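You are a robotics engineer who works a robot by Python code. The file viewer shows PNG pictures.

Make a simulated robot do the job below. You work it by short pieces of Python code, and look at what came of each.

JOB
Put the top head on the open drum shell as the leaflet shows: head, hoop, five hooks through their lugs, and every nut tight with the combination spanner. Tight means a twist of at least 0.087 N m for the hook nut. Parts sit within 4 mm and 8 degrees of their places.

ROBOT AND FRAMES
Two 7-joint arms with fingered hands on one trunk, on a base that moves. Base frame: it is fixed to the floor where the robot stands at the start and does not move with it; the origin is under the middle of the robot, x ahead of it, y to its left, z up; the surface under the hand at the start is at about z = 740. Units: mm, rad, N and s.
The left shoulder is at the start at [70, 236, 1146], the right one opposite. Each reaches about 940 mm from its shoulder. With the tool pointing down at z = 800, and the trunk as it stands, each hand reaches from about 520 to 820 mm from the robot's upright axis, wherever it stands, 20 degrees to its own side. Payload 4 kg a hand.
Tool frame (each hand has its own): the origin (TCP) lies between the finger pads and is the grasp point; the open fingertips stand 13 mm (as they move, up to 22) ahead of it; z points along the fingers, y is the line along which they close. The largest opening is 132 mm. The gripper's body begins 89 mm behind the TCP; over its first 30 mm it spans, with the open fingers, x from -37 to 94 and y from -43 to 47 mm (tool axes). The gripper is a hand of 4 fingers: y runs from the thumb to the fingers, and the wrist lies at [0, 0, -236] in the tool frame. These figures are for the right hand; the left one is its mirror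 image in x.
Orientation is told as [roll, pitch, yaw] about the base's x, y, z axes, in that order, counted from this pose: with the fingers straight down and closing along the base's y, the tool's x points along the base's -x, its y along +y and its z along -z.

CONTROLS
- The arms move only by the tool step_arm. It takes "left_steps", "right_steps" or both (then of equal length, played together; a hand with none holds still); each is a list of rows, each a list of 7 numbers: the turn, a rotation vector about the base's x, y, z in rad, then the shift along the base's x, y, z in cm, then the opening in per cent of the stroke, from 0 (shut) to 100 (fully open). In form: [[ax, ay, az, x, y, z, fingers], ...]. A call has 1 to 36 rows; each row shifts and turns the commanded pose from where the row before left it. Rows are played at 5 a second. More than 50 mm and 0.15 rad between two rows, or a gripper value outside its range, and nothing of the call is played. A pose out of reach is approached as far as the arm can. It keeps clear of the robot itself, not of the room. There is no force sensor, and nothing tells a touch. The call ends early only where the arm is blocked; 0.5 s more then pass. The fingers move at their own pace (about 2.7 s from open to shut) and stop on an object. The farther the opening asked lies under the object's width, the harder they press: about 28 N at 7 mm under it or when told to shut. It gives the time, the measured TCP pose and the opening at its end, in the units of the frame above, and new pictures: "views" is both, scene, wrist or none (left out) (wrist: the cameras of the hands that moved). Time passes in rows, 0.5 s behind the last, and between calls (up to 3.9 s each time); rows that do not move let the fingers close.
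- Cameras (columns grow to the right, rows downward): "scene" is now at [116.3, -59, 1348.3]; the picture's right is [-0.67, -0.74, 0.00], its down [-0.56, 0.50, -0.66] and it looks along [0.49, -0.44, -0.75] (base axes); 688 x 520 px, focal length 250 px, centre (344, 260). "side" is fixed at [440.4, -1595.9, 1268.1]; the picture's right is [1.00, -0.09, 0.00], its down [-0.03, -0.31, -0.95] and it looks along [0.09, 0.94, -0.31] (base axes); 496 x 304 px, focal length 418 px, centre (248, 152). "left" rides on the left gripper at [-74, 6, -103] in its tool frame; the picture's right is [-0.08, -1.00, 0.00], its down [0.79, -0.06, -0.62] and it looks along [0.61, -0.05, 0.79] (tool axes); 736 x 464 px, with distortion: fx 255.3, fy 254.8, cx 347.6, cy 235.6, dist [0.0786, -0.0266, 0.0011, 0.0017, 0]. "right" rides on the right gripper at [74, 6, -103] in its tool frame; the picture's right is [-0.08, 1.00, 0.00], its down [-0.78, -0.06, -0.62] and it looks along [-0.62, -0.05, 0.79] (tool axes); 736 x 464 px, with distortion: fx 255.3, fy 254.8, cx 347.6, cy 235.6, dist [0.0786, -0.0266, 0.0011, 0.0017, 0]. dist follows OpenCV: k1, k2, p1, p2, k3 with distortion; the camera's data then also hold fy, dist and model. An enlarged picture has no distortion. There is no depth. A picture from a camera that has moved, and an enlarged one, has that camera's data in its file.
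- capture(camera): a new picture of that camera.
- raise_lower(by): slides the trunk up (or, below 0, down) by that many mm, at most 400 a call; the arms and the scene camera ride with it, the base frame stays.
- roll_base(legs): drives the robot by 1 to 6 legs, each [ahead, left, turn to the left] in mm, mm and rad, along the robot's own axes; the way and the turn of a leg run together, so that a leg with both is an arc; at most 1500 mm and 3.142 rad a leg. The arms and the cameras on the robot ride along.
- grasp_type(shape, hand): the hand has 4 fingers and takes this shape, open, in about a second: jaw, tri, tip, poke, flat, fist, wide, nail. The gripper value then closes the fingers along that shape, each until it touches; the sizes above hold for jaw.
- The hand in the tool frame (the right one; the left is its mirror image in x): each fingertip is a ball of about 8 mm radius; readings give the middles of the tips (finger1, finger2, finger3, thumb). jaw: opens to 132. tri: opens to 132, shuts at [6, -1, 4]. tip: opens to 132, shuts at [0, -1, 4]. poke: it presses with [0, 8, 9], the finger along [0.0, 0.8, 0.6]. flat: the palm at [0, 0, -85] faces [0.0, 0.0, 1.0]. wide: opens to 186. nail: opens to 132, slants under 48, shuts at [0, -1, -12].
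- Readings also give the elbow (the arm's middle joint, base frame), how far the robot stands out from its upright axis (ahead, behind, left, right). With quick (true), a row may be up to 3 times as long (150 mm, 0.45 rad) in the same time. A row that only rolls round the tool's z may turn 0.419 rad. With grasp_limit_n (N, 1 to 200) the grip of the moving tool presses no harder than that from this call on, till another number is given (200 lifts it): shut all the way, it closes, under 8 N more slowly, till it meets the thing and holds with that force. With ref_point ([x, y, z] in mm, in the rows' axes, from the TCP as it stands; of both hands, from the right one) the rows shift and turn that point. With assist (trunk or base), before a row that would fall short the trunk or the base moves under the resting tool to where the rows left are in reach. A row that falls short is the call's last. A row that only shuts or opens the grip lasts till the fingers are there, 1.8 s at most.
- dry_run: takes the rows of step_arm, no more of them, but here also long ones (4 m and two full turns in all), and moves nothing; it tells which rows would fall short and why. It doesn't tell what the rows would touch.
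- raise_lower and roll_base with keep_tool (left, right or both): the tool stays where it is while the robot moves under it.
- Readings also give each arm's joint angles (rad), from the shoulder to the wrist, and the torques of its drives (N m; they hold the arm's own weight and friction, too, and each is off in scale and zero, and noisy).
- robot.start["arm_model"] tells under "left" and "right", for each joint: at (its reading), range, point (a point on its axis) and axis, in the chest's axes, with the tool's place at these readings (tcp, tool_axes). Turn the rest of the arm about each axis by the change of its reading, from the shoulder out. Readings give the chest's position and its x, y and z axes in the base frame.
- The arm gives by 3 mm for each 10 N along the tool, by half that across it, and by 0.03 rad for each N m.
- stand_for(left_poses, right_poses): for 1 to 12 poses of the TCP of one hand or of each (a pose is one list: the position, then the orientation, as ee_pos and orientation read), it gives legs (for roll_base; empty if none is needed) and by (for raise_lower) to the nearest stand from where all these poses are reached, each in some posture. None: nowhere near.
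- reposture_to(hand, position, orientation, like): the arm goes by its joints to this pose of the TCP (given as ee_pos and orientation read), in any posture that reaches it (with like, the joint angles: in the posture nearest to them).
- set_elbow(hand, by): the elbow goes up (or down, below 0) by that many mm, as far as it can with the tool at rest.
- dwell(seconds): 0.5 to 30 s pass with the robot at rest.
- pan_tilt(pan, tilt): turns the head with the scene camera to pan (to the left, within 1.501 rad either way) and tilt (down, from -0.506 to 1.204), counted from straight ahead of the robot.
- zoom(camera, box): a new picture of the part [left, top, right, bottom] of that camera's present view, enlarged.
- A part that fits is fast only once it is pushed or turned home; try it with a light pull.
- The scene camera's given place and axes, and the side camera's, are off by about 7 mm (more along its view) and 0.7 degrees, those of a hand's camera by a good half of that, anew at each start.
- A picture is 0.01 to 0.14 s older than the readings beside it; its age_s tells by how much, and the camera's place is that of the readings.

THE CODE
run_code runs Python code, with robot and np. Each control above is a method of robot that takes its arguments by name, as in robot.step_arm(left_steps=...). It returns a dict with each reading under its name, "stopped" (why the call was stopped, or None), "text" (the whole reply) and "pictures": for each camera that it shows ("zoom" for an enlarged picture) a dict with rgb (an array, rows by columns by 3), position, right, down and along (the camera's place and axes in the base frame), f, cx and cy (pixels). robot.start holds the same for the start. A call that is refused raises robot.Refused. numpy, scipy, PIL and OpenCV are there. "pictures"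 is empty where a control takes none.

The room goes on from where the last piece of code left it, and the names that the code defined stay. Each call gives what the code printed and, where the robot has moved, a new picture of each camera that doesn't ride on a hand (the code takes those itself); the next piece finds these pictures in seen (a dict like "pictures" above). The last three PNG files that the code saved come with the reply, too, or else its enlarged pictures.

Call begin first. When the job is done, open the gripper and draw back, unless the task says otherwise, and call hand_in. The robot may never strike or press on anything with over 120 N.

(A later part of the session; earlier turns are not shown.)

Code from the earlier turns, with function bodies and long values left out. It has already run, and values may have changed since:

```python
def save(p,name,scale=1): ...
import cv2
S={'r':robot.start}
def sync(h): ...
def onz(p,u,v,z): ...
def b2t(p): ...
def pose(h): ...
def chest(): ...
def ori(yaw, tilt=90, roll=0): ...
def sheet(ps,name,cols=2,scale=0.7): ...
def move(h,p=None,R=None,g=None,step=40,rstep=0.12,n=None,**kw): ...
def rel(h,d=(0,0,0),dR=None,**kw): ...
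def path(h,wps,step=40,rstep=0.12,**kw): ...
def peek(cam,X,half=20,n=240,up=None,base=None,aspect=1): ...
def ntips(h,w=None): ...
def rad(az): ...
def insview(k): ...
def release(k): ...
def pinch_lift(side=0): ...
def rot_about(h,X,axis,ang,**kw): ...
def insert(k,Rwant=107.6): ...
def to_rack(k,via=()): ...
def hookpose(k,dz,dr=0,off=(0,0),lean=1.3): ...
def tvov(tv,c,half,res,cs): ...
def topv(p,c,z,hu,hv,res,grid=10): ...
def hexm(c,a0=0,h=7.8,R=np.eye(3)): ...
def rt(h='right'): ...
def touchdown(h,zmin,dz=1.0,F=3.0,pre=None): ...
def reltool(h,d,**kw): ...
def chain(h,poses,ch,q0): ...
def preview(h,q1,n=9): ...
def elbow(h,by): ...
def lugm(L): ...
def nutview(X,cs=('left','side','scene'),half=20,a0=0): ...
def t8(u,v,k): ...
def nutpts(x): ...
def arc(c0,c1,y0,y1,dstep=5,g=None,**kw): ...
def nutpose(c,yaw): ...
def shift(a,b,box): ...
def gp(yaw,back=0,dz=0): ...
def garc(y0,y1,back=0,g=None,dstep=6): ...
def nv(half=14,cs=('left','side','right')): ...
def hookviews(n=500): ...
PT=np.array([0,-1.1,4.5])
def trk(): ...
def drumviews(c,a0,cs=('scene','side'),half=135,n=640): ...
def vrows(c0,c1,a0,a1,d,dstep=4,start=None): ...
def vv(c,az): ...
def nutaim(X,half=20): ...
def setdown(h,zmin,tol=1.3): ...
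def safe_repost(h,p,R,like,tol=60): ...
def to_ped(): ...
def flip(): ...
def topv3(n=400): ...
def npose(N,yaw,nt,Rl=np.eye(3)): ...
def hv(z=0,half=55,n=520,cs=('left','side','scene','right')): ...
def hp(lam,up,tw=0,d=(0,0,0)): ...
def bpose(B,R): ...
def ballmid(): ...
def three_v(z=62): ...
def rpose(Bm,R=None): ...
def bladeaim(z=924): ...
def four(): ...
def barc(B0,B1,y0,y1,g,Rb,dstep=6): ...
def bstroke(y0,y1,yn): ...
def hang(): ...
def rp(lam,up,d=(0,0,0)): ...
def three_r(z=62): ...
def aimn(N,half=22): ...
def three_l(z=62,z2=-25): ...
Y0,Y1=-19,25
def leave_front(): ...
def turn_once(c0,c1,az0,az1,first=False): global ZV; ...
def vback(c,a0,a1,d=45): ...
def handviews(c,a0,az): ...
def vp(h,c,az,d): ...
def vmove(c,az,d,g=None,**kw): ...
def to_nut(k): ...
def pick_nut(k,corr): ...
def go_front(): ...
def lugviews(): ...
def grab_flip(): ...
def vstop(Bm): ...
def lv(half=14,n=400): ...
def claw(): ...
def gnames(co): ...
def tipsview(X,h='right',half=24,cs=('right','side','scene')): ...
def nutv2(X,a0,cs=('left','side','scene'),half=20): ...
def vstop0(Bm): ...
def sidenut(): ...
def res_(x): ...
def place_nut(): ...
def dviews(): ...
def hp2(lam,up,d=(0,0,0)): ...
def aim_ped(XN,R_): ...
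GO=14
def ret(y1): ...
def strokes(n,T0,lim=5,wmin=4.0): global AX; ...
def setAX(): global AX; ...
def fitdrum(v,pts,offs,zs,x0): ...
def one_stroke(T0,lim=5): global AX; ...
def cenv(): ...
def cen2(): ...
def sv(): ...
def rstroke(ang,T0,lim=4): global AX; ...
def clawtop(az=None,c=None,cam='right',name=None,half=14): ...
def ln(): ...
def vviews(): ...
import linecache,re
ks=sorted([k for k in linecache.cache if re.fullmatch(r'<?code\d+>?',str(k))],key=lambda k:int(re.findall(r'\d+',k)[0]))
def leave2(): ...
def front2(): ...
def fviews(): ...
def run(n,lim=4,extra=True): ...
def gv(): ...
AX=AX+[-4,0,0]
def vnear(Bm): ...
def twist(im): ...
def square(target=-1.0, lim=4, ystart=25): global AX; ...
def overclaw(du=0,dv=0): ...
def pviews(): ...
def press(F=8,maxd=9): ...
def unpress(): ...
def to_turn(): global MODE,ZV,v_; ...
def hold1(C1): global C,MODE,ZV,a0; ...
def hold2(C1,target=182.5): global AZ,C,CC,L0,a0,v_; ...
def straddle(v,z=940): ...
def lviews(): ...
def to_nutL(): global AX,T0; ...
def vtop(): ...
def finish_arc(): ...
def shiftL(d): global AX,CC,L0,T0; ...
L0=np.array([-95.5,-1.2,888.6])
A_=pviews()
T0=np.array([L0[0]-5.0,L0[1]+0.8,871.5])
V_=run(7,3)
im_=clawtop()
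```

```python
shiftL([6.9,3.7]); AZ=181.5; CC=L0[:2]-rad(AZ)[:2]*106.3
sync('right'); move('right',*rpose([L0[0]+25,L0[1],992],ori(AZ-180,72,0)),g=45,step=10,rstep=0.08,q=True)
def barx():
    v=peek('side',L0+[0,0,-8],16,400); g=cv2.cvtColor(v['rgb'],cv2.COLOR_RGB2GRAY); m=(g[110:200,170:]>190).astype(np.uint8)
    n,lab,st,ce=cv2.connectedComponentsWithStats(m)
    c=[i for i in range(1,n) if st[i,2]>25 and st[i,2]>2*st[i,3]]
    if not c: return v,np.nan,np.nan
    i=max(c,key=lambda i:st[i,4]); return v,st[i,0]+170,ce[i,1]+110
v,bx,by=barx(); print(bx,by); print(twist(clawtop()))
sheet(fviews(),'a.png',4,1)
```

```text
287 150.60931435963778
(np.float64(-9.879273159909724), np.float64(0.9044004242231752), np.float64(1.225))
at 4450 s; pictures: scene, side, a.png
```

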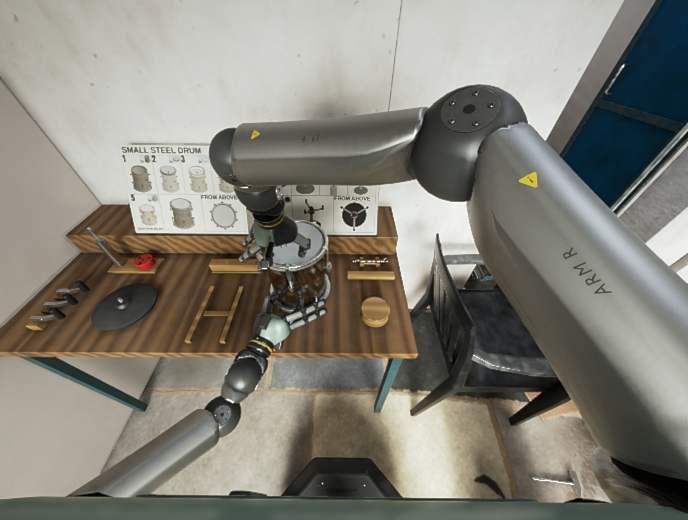

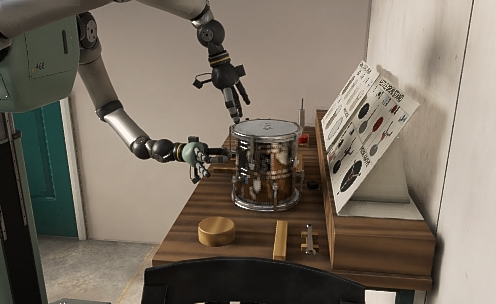

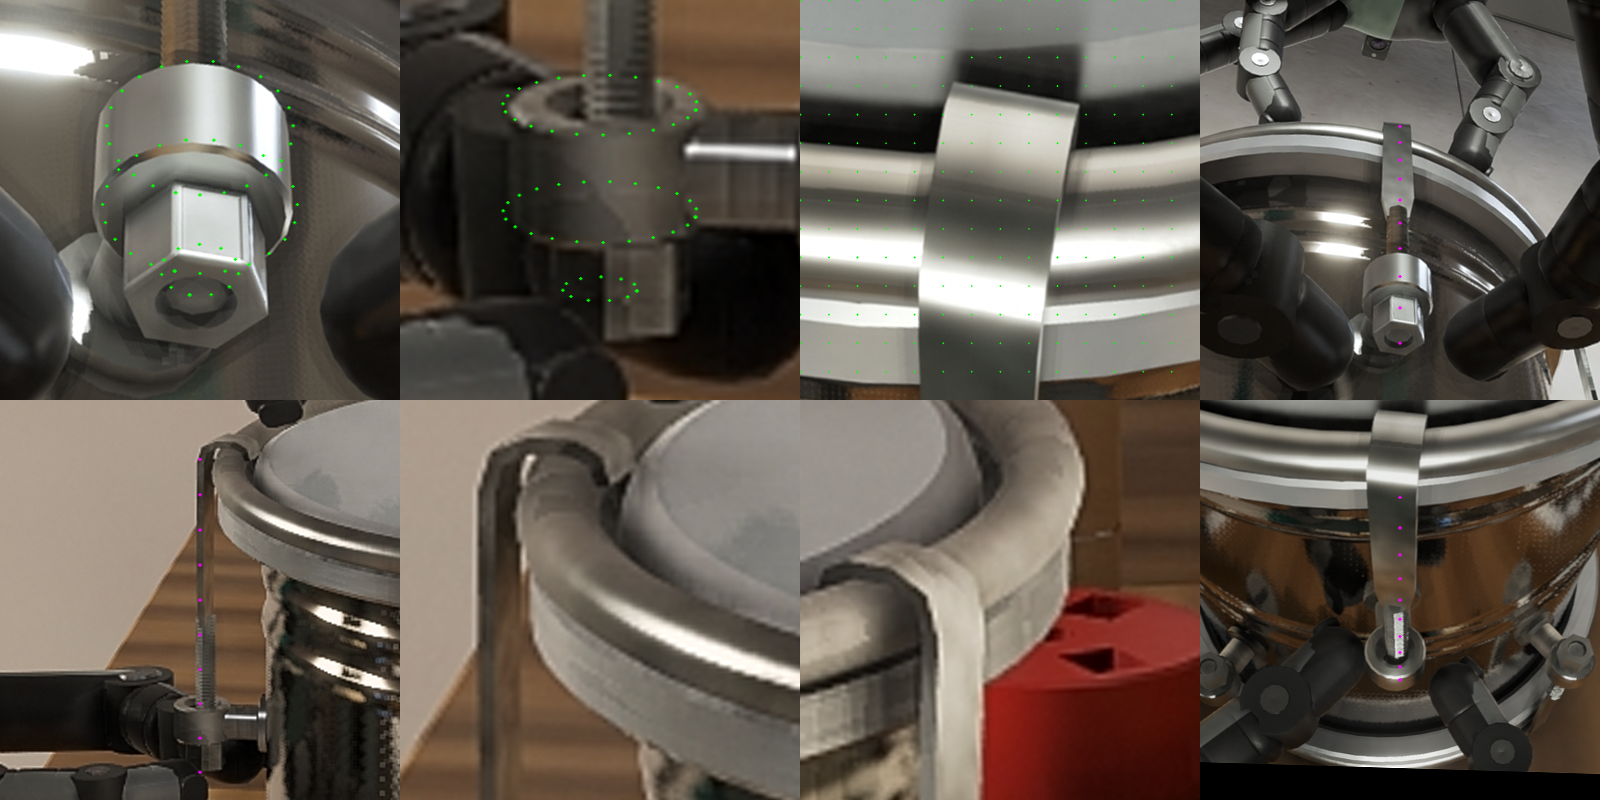

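```python
def follow():
    global L0,CC,AX,T0
    v,bx,by=barx(); du=(bx-280)/12.5
    if np.isfinite(du) and 0.4<abs(du)<5:
        d=np.array([du,0,0.]); L0=L0+d; CC=CC+d[:2]; AX=AX+d; T0=T0+d; path('left',[(*gp(Y0),GO,1)],q=True)
    return du
def run(n,lim=4):
    import io,contextlib
    V_=[]; log=[]
    for k_ in range(n):
        du=follow(); f=io.StringIO()
        with contextlib.redirect_stdout(f): strokes(1,T0,lim=lim,wmin=0)
        log.append('%.1f/%s'%(du,f.getvalue().split(']')[0][3:])); V_+=[ln()]
    print(' '.join(log),'L0',L0.round(1))
    return V_
T0=np.array([L0[0]-4.0,L0[1]+0.8,871.5])
V_=run(7,4); im_=clawtop(); print(twist(im_))
sheet(V_+[im_,peek('side',L0+[0,0,-10],14,560),peek('right',L0+[0,0,30],45,560)],'a.png',5,0.65)
```

```text
0.6/4.5 0.2/4.5 0.2/6.7 0.2/1.4 -0.6/4.3 -0.3/3.4 7.4/0.2 L0 [-88.6   2.5 888.6]
(nan, nan, nan)
at 4503 s; pictures: scene, side, a.png
```

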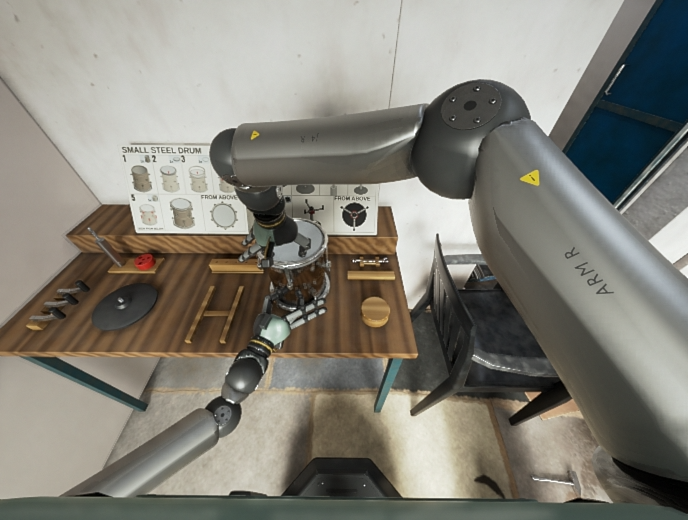

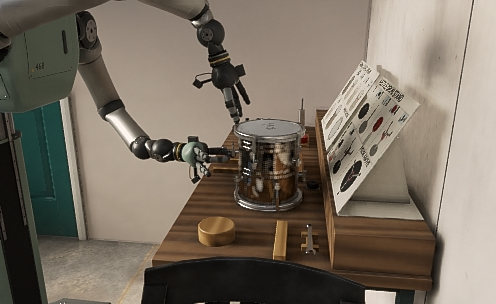

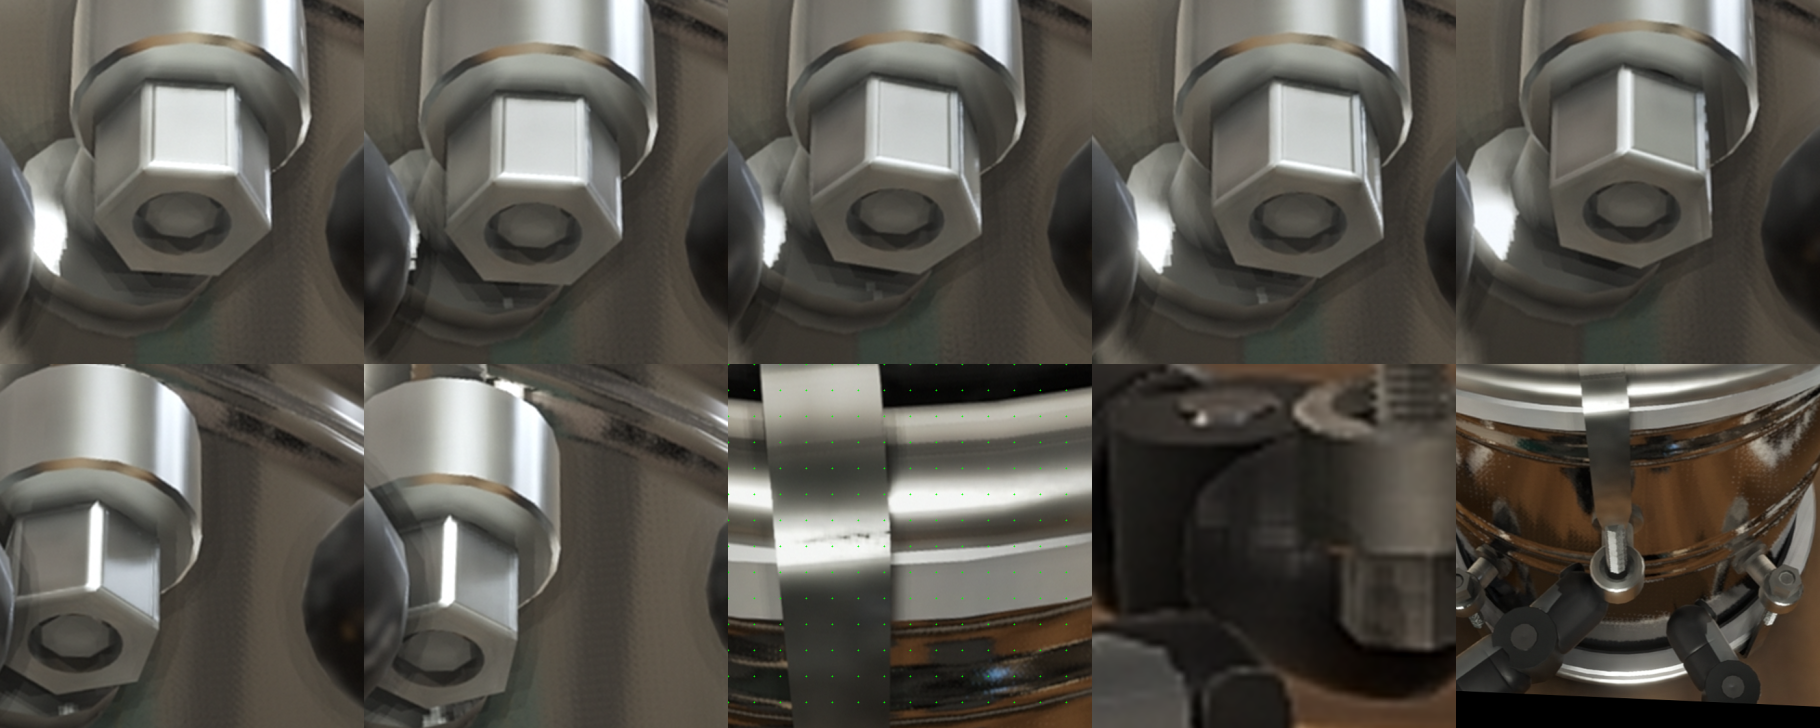

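```python
shiftL([8.0,5.0]); AZ=181.5; CC=L0[:2]-rad(AZ)[:2]*106.3; print(L0,CC)
sync('right'); move('right',*rpose([L0[0]+25,L0[1],992],ori(AZ-180,72,0)),g=45,step=10,rstep=0.08,q=True)
print(barx()[1:],twist(clawtop())); sheet(fviews(),'a.png',4,1)
sheet([peek('side',[110,80,760],60,600),peek('scene',[60,60,800],130,600)],'b.png',2,1)
```

```text
[-80.6   7.5 888.6] [25.664 10.283]
(np.int32(286), np.float64(150.78140293637847)) (np.float64(4.7084450956283455), np.float64(-1.061402334365501), np.float64(-1.975))
at 4505 s; pictures: scene, side, a.png, b.png
```

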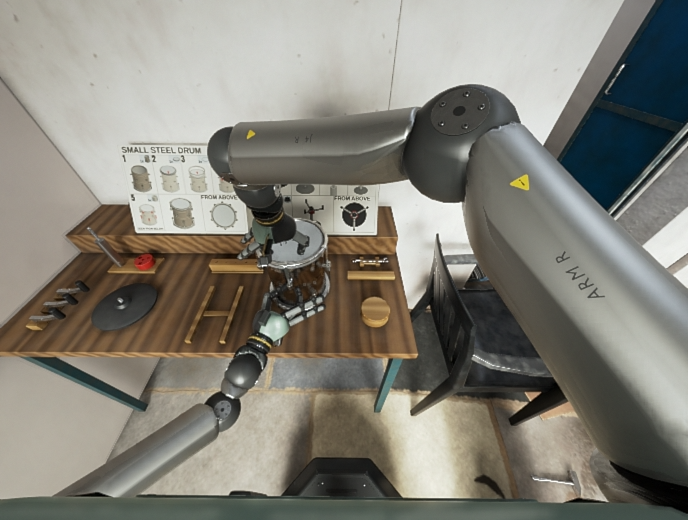

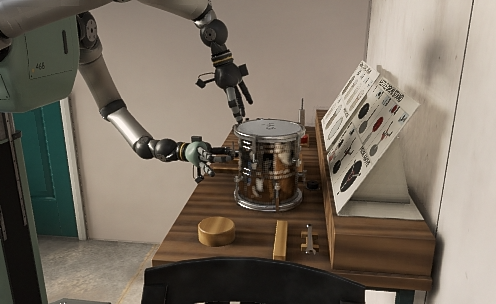

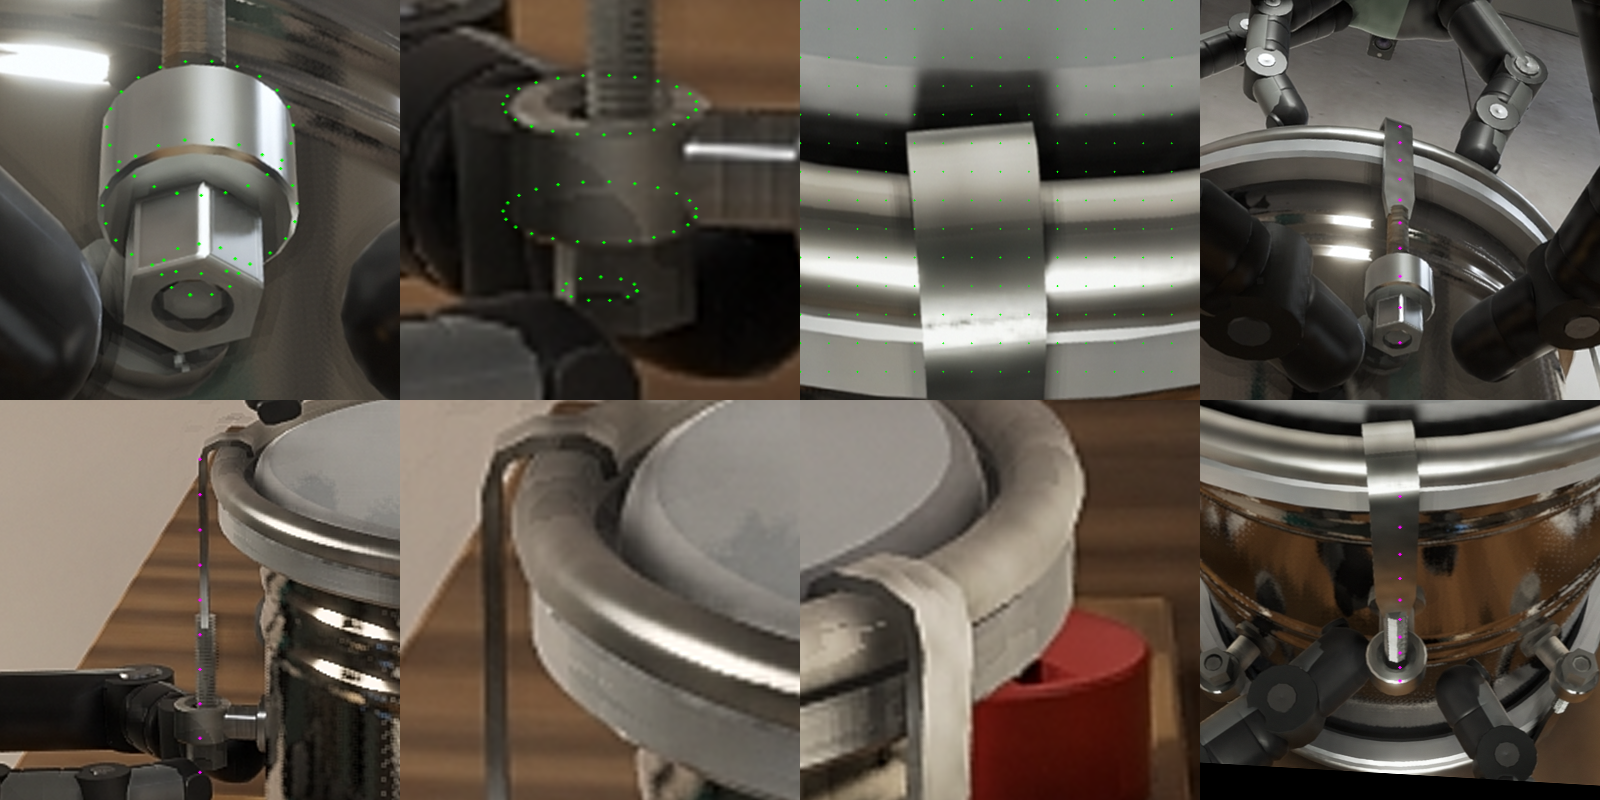

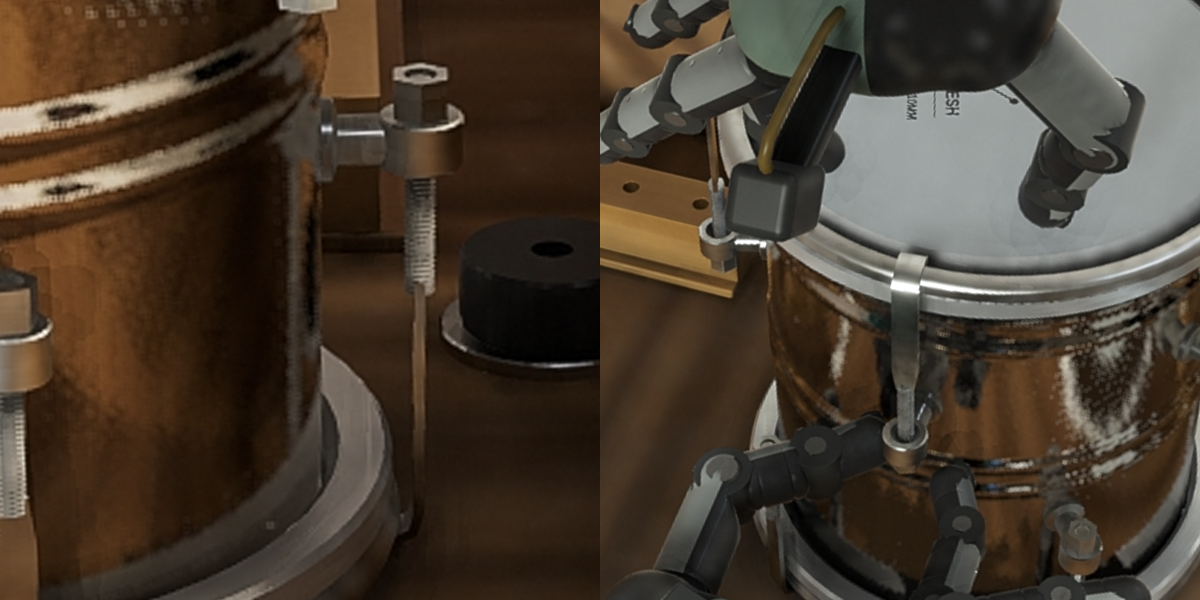

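```python
vk=peek('side',[110,80,760],60,600); print('knob',onz(vk,550,338,742).round(1))
T0=np.array([L0[0]-2.2,L0[1]+0.6,871.6]); e_=T0-pose('left')[0]; print(e_.round(1)); AX=AX+np.clip(e_*0.8,-2.5,2.5)
path('left',[(*gp(Y0,3),GO,1)]+garc(Y0,0,3,GO)+[(*gp(0),GO,2),(None,None,GO,1)],q=True)
path('left',[(None,None,0,1),(None,None,0,2)],grasp_limit_n=8); A_=gv()
AX=AX+[-18,-6,0]; path('left',[(*gp(0),0,8)]); L0=L0+[-16,-5.3,0]; B_=gv()
path('left',[(None,None,GO,1),(None,None,GO,1)],q=True)
print(barx()[1:]); sheet(A_+B_,'a.png',3,0.9)
```

```text
knob [161.1 103.  742. ]
[1.9 1.5 1.7]
left pos [-83.1   7.2 870.6] rpy [176.9  86.5  -2.6] w 6.7 | err [  0.5   0.4 -16.3] [-0.2  0.5  0.5] g 0 q [-0.1   0.39 -0.78  1.86  0.83 -0.05 -1.39] t 4507.8
left pos [-101.9    2.2  872.5] rpy [177.   86.5  -2.5] w 0.1 | err [ -0.4   1.4 -14.4] [-0.2  0.5  0.5] g 0 q [-0.13  0.39 -0.79  1.89  0.86 -0.03 -1.42] t 4509.9
(nan, nan)
at 4511 s; pictures: scene, side, a.png
```

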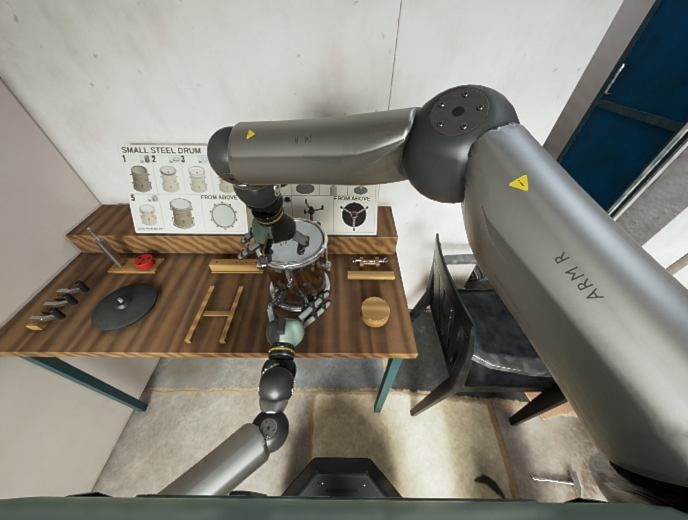

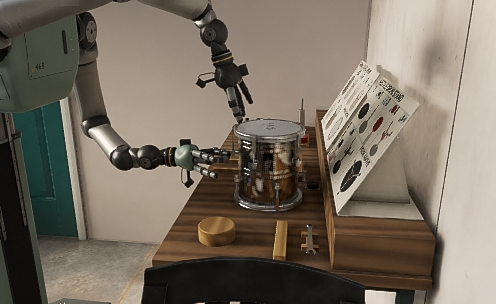

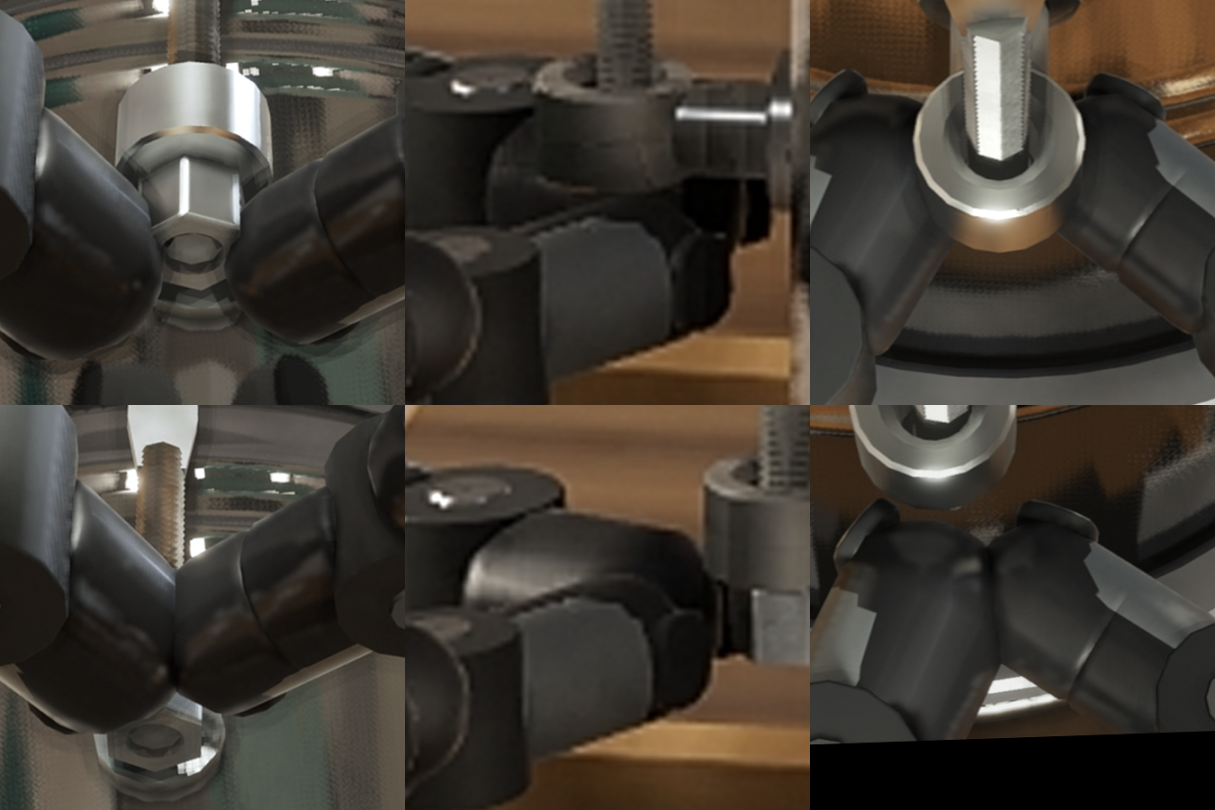

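```python
L0=L0+[16,5.3,0]; L0[0]+=(barx()[1]-280)/12.5; CC=L0[:2]-rad(AZ)[:2]*106.3; print(L0)
path('left',[(*gp(0),GO,1)]+garc(0,Y0,0,GO),q=True); AX=AX+[18,6,0]+[1.2,0,0]
path('left',[(*gp(Y0,5),GO,3),(*gp(Y0),GO,2),(None,None,GO,1)])
T0=np.array([L0[0]-2.0,L0[1]+0.8,871.6])
YS,im2=square(target=-2.5,ystart=22)
sheet([im2,ln()]+[cv2.resize(v['rgb'],(560,560)) for v in gv()[1:]],'a.png',4,0.8)
```

```text
[-80.12   7.5  888.6 ]
left pos [-82.8   7.9 872.3] rpy [177.6  86.1 -20.7] w 19.4 | err [ -0.5  -0.1 -14.4] [-0.1  0.1  0.7] g 14 q [-0.05  0.67 -0.78  1.88  0.57  0.03 -1.09] t 4513.8
yaw 22.0 twist 5.1 (hoop -1.0) x -1.1 w 2.9
yaw 15.9 twist 4.4 (hoop -1.1) x -0.9 w 1.9
yaw 10.4 twist 3.6 (hoop -1.3) x -0.6 w 2.8
yaw 5.6 twist 2.3 (hoop -1.4) x -0.3 w 1.2
yaw 1.7 twist 1.2 (hoop -1.4) x -0.4 w 1.3
yaw -1.2 twist -0.0 (hoop -1.2) x -0.6 w 1.3
yaw -3.2 twist -0.7 (hoop -1.2) x -0.5 w 1.3
yaw -4.7 twist -1.1 (hoop -1.1) x -0.7 w 1.3
at 4522 s; pictures: scene, side, a.png
```

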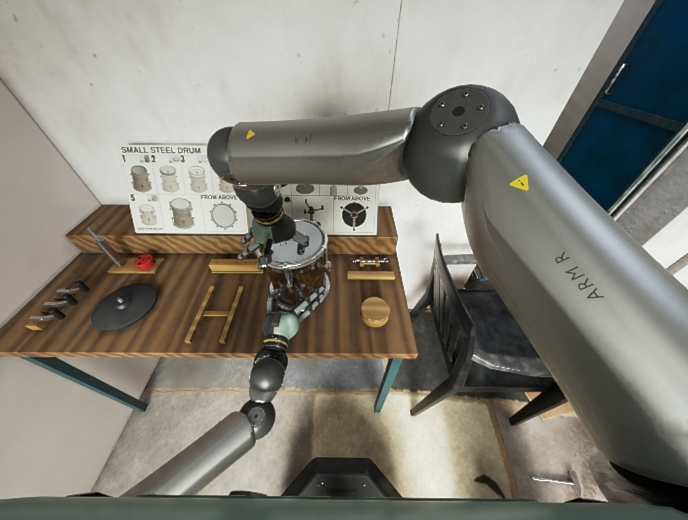

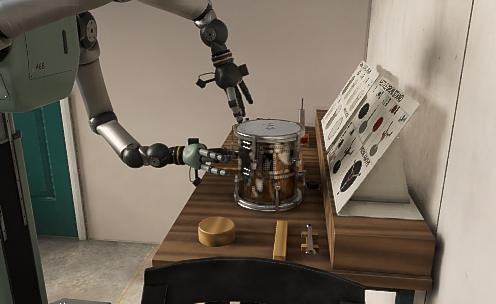

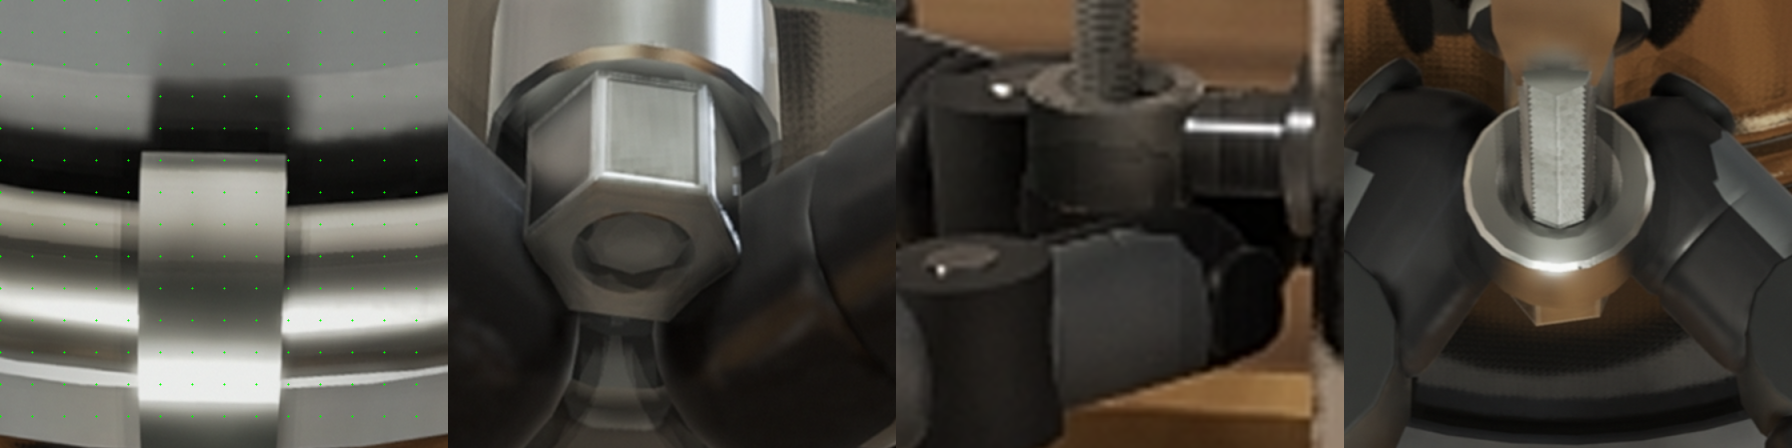

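```python
overclaw(0.8,1.5); rot_about('right',ntips('right')[0]-[0,0,8],rad(AZ-180),-6,q=True)
sheet(pviews(),'a.png',4,0.8)
```

```text
right pos [-72.    3.2 981.7] rpy [  0.2 -18.    1.2] w 0.0 | err [ 1.5  0.  -1.3] [ 0.2 -0.  -0.2] g 0 q [ 1.96 -0.26 -1.94  1.23 -1.21  0.2   1.49] t 4526.8
at 4527 s; pictures: scene, side, a.png
```

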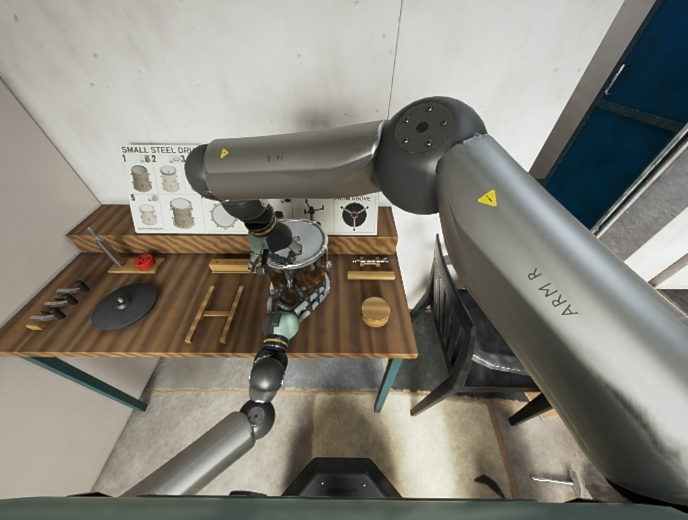

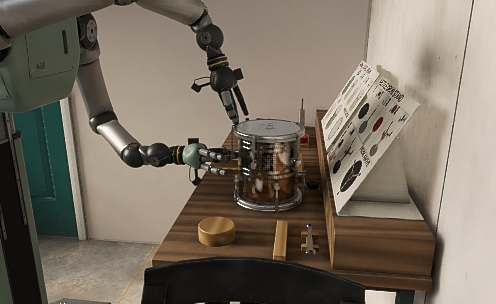

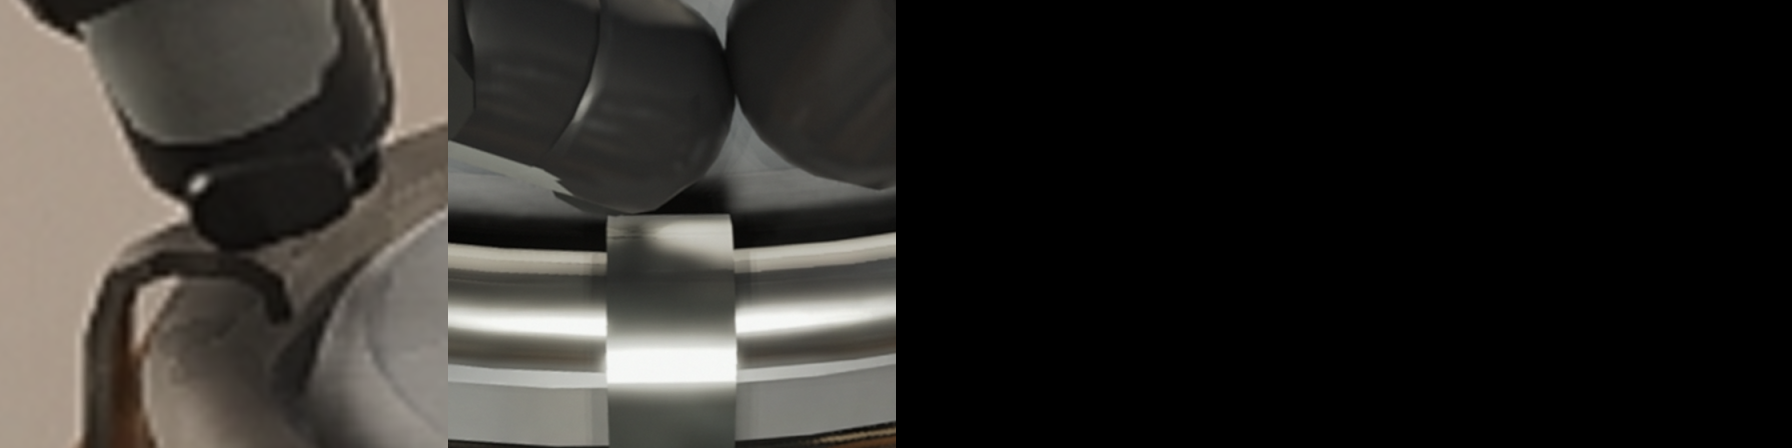

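```python
rel('right',[-2.2,-3.0,0],n=2,q=True); press(9,10); A_=pviews()
path('left',[(None,None,GO,1),(None,None,GO,1)]+garc(YS,Y0,0,GO),q=True); AX=AX+[-2.2,0,0]; path('left',[(*gp(Y0),GO,2),(None,None,GO,1)])
T0=np.array([L0[0]-4.3,L0[1]+0.8,871.8]); V_=[ln()]+run(3,4)
sheet(A_+V_+pviews(),'a.png',4,0.65)
```

```text
982.8 f 3.1 | 982.8 f 2.7 | 983.0 f 6.2 | 982.7 f 7.1 | 981.9 f 11.1 | 
left pos [-85.5   9.3 872.6] rpy [174.9  86.4 -23.4] w 18.2 | err [ -1.2   1.1 -14. ] [-0.2  0.5  0.7] g 14 q [-0.07  0.67 -0.76  1.89  0.55  0.02 -1.1 ] t 4532.9
-1.1/6.8 6.6/6.2 nan/0.0 L0 [-81.2   7.5 888.6]
at 4554 s; pictures: scene, side, a.png
```

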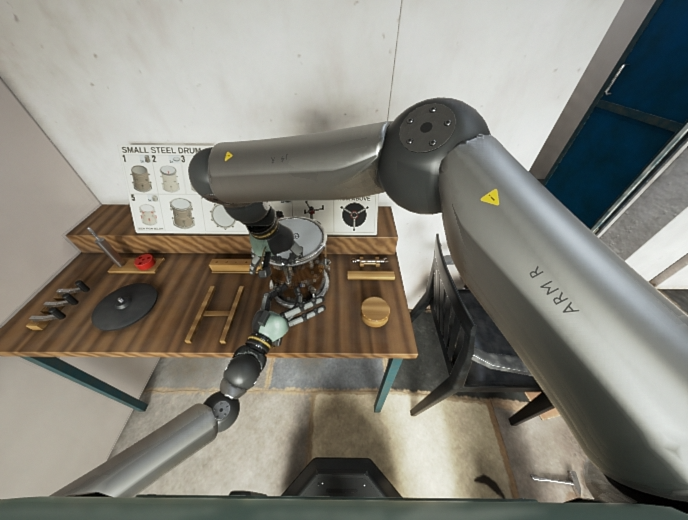

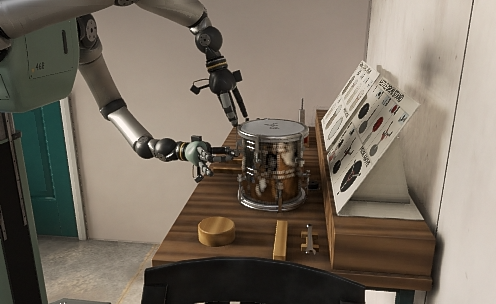

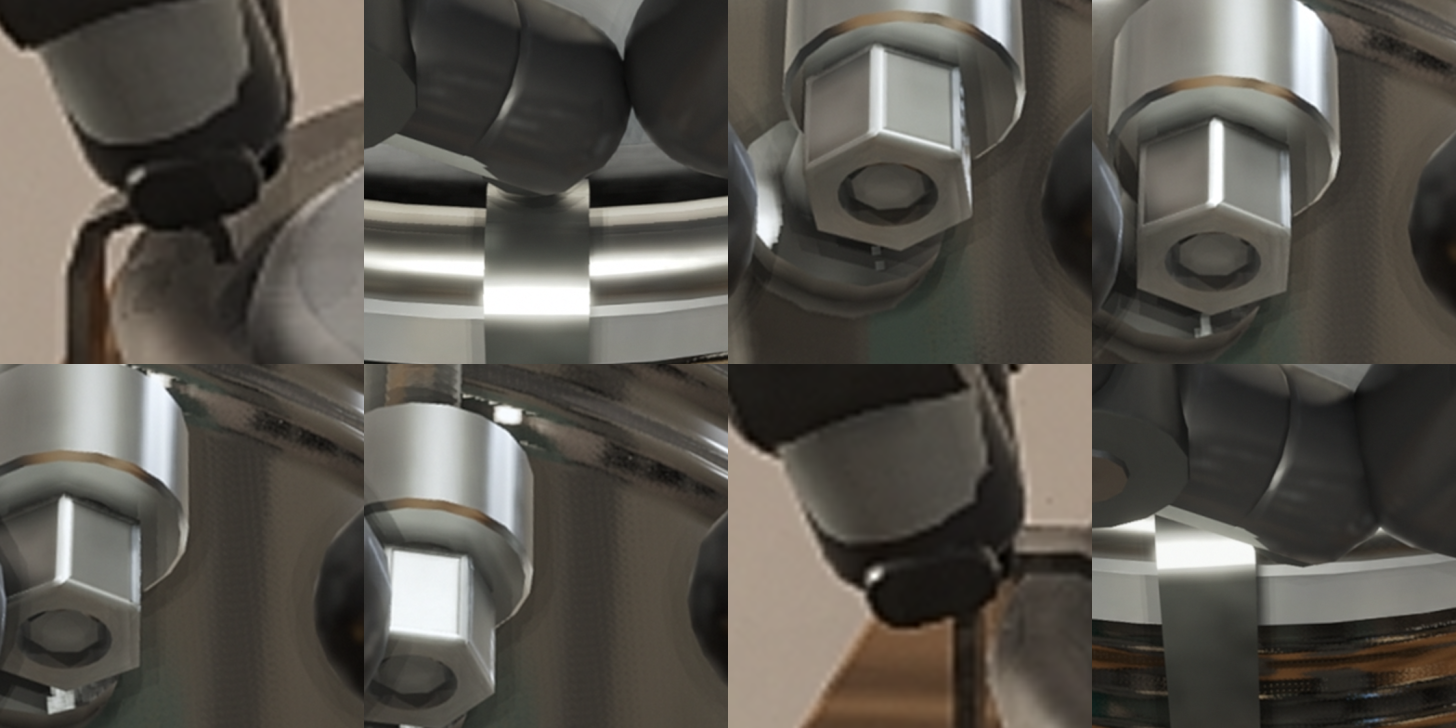

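```python
rel('right',[0,0,16],n=3,q=True)
print([k for k in S['r'] if k.startswith('left')]); 
for k in S['r']:
    if k.startswith('left') and 'tip' in k: print(k,S['r'][k]); tips=S['r'][k]
p_,R_=pose('left')
tp=np.array([b2t(t) for t in (tips.values() if isinstance(tips,dict) else tips)]); print(((tp-p_)@R_).round(1))
save(peek('scene',[-20,-20,870],150,700),'a.png'); save(peek('side',[-20,-20,870],130,700,aspect=1.3),'b.png')
```

```text
['left_ee_pos', 'left_orientation', 'left_grip_width', 'left_shape', 'left_fingertips', 'left_joint angles', 'left_joint torques', 'left_elbow']
left_fingertips [[-23.0, 102.7, -11.8], [-0.3, 17.3, 4.9], [23.3, 102.5, -12.1], [0.5, -19.0, 4.4]]
[[-833.4 -171.6 -781.7]
 [-820.8 -110.3 -717.2]
 [-836.4 -195.4 -742.1]
 [-822.6  -79.6 -697.8]]
Traceback (most recent call last):
  File "code466", line 7, in <module>
    save(peek('scene',[-20,-20,870],150,700),'a.png'); save(peek('side',[-20,-20,870],130,700,aspect=1.3),'b.png')
         ~~~~^^^^^^^^^^^^^^^^^^^^^^^^^^^^^^^
  File "code27", line 9, in peek
    b=base if base is not None else cap(cam); H,W=b['rgb'].shape[:2]
                                    ~~~^^^^^
  File "code23", line 14, in cap
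    p=_fin(robot.capture(camera=cam)['pictures'][cam],cam)
  File "code69", line 7, in _fin
    p=tp(p); p['cam']=cam; p['cx']-=.5; p['cy']-=.5; p=fix(p)
TypeError: 'numpy.ndarray' object is not callable
at 4555 s; pictures: scene, side
```

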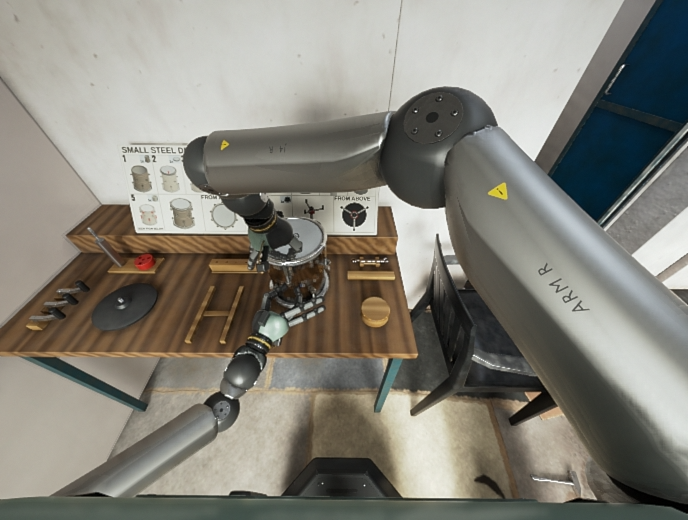

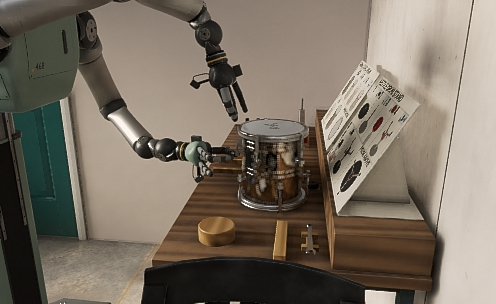

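```python
import ast
src=None
for k in ks:
    code=''.join(linecache.cache[k][2])
    try: tree=ast.parse(code)
    except Exception: continue
    for nd in tree.body:
        if isinstance(nd,ast.FunctionDef) and nd.name=='tp': src=ast.get_source_segment(code,nd)
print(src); exec(src)
AX=AX+[-15,0,0]; path('left',[(*gp(Y0),GO,3),(None,None,GO,1)],q=True)
def ballc(): p_,R_=pose('left'); return p_+R_@PT
b0=ballc(); out_=[]
for y_ in (-8,3,14,25,14,3,-8,-19):
    path('left',garc(y_,y_+0.01,0,GO)[:1],q=True) if False else move('left',*gp(y_),GO,n=2,q=True)
    out_.append(ballc()-b0); print(y_,(ballc()-b0).round(1),np.round(S['r']['left_joint angles'],2),np.round(chest()[0],1))
```

```text
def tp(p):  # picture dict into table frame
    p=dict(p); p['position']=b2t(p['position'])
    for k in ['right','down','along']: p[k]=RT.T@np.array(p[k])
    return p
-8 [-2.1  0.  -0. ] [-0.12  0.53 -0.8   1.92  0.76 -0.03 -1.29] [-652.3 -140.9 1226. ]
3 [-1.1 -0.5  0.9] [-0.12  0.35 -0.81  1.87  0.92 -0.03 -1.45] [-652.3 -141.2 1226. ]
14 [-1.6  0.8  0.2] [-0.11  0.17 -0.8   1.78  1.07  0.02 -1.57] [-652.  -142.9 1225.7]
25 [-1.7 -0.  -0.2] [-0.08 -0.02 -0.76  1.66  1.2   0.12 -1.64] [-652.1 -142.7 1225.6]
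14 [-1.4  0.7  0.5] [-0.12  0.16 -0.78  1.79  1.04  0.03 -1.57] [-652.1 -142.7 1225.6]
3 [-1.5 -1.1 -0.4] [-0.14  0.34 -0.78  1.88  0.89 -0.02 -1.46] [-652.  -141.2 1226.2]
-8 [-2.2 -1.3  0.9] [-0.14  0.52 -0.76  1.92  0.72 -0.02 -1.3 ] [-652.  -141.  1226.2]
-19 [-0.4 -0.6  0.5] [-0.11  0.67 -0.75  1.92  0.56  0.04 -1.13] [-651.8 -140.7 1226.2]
at 4563 s; pictures: scene, side
```

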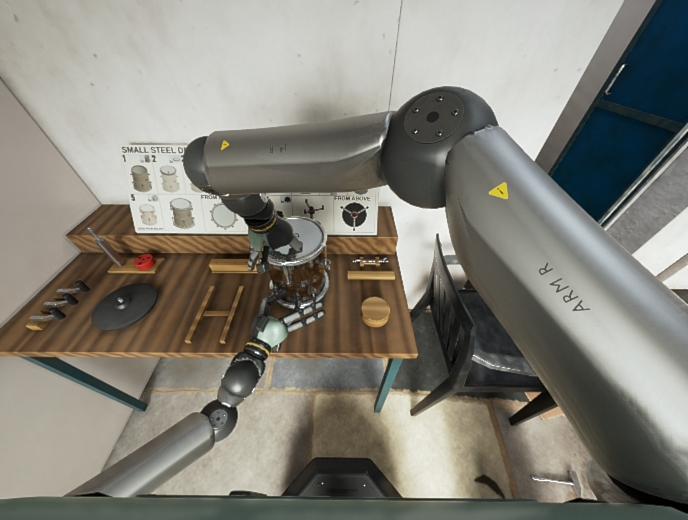

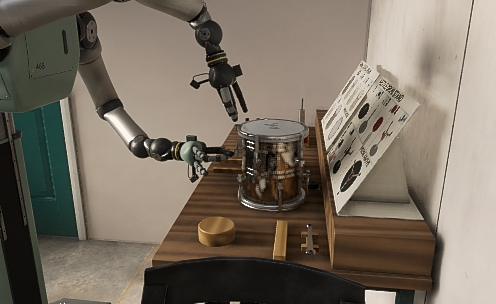

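```python
L0=L0+[11,6,0]; CC=L0[:2]-rad(AZ)[:2]*106.3
sync('right'); move('right',*rpose([L0[0]+25,L0[1],994],ori(AZ-180,72,0)),g=45,step=10,rstep=0.08,q=True)
print(barx()[1:],twist(clawtop())); sheet(fviews(),'a.png',4,1)
```

```text
(np.int32(334), np.float64(154.19029850746267)) (np.float64(2.3903044755478935), np.float64(-2.1830755657188465), np.float64(-3.0741847826086954))
at 4564 s; pictures: scene, side, a.png
```

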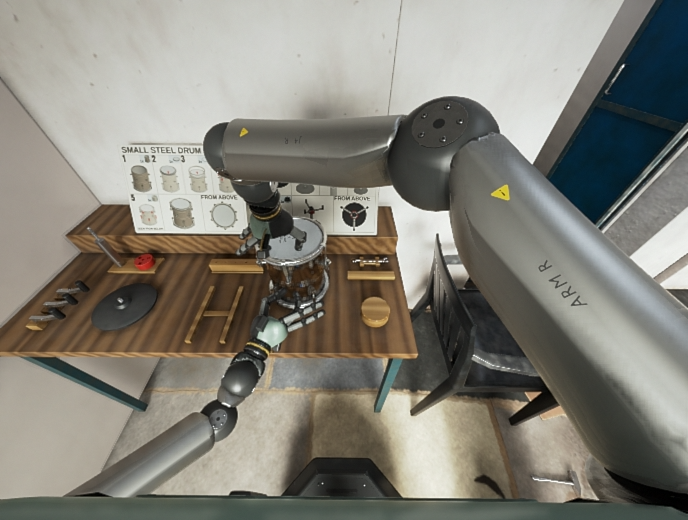

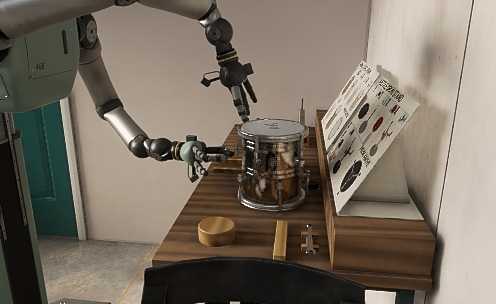

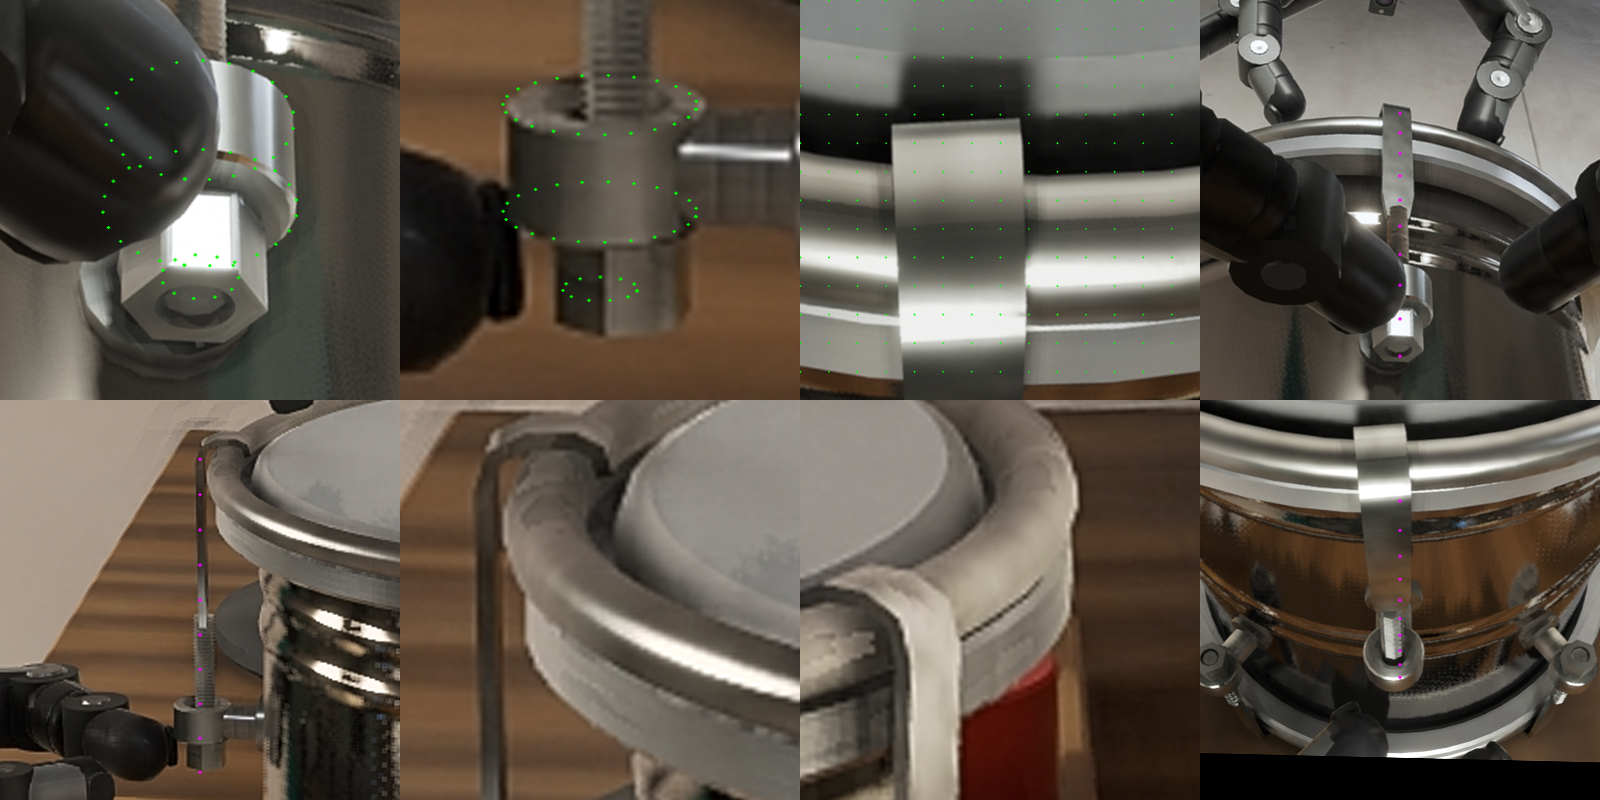

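```python
L0=L0+[0.2,0.8,0]; AZ=180.3; CC=L0[:2]-rad(AZ)[:2]*106.3
to_nutL(); T0=np.array([L0[0]-3.2,L0[1]+0.8,871.6]); e_=T0-pose('left')[0]; print(e_.round(1)); AX=AX+np.clip(e_*0.9,-3.5,3.5)
path('left',[(*gp(Y0),GO,2),(None,None,GO,1)]); V_=[gv()]
path('left',[(None,None,0,1),(None,None,0,2)],grasp_limit_n=4); V_+=[gv()]
path('left',garc(Y0,3,0,0)); V_+=[gv()]
path('left',garc(3,Y1,0,0)); V_+=[gv()]
path('left',[(None,None,GO,1),(None,None,GO,1)]); V_+=[gv()]
sheet([x_[j] for j in (0,1,2) for x_ in V_],'a.png',5,0.85)
```

```text
left pos [-77.3  15.9 871. ] rpy [179.6  85.9 -19.8] w 19.4 | err [-1.5  1.3 -0.3] [-0.  -0.  -0.4] g 14 q [-0.06  0.67 -0.73  1.86  0.52  0.06 -1.08] t 4566.3
[ 4.1 -0.8  0.6]
left pos [-72.9  13.6 870.3] rpy [179.3  85.9 -20. ] w 19.4 | err [-0.5 -0.3 -1.6] [-0.1 -0.1 -0.4] g 14 q [-0.05  0.67 -0.73  1.86  0.51  0.05 -1.08] t 4567.0
left pos [-73.   13.7 870.4] rpy [179.4  85.9 -19.9] w 5.4 | err [-0.7 -0.2 -1.5] [-0.1 -0.1 -0.3] g 0 q [-0.05  0.67 -0.73  1.86  0.51  0.05 -1.08] t 4568.5
left pos [-72.   12.5 872.8] rpy [-176.8   85.7    5.9] w 4.3 | err [0.4 0.  0.7] [ 0.3 -0.3 -0.2] g 0 q [-0.08  0.34 -0.75  1.82  0.84 -0.03 -1.41] t 4570.6
left pos [-71.7  10.  872.3] rpy [179.3  85.6  24.4] w 0.0 | err [ 0.  -1.2  0.1] [ 0.1 -0.4  0. ] g 0 q [-0.01 -0.01 -0.74  1.6   1.18  0.08 -1.6 ] t 4571.8
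left pos [-73.9   9.6 872.9] rpy [179.   85.6  23.9] w 19.2 | err [-2.1 -1.6  0.7] [ 0.1 -0.4 -0.1] g 14 q [-0.01 -0.01 -0.74  1.6   1.18  0.08 -1.6 ] t 4573.1
at 4573 s; pictures: scene, side, a.png
```

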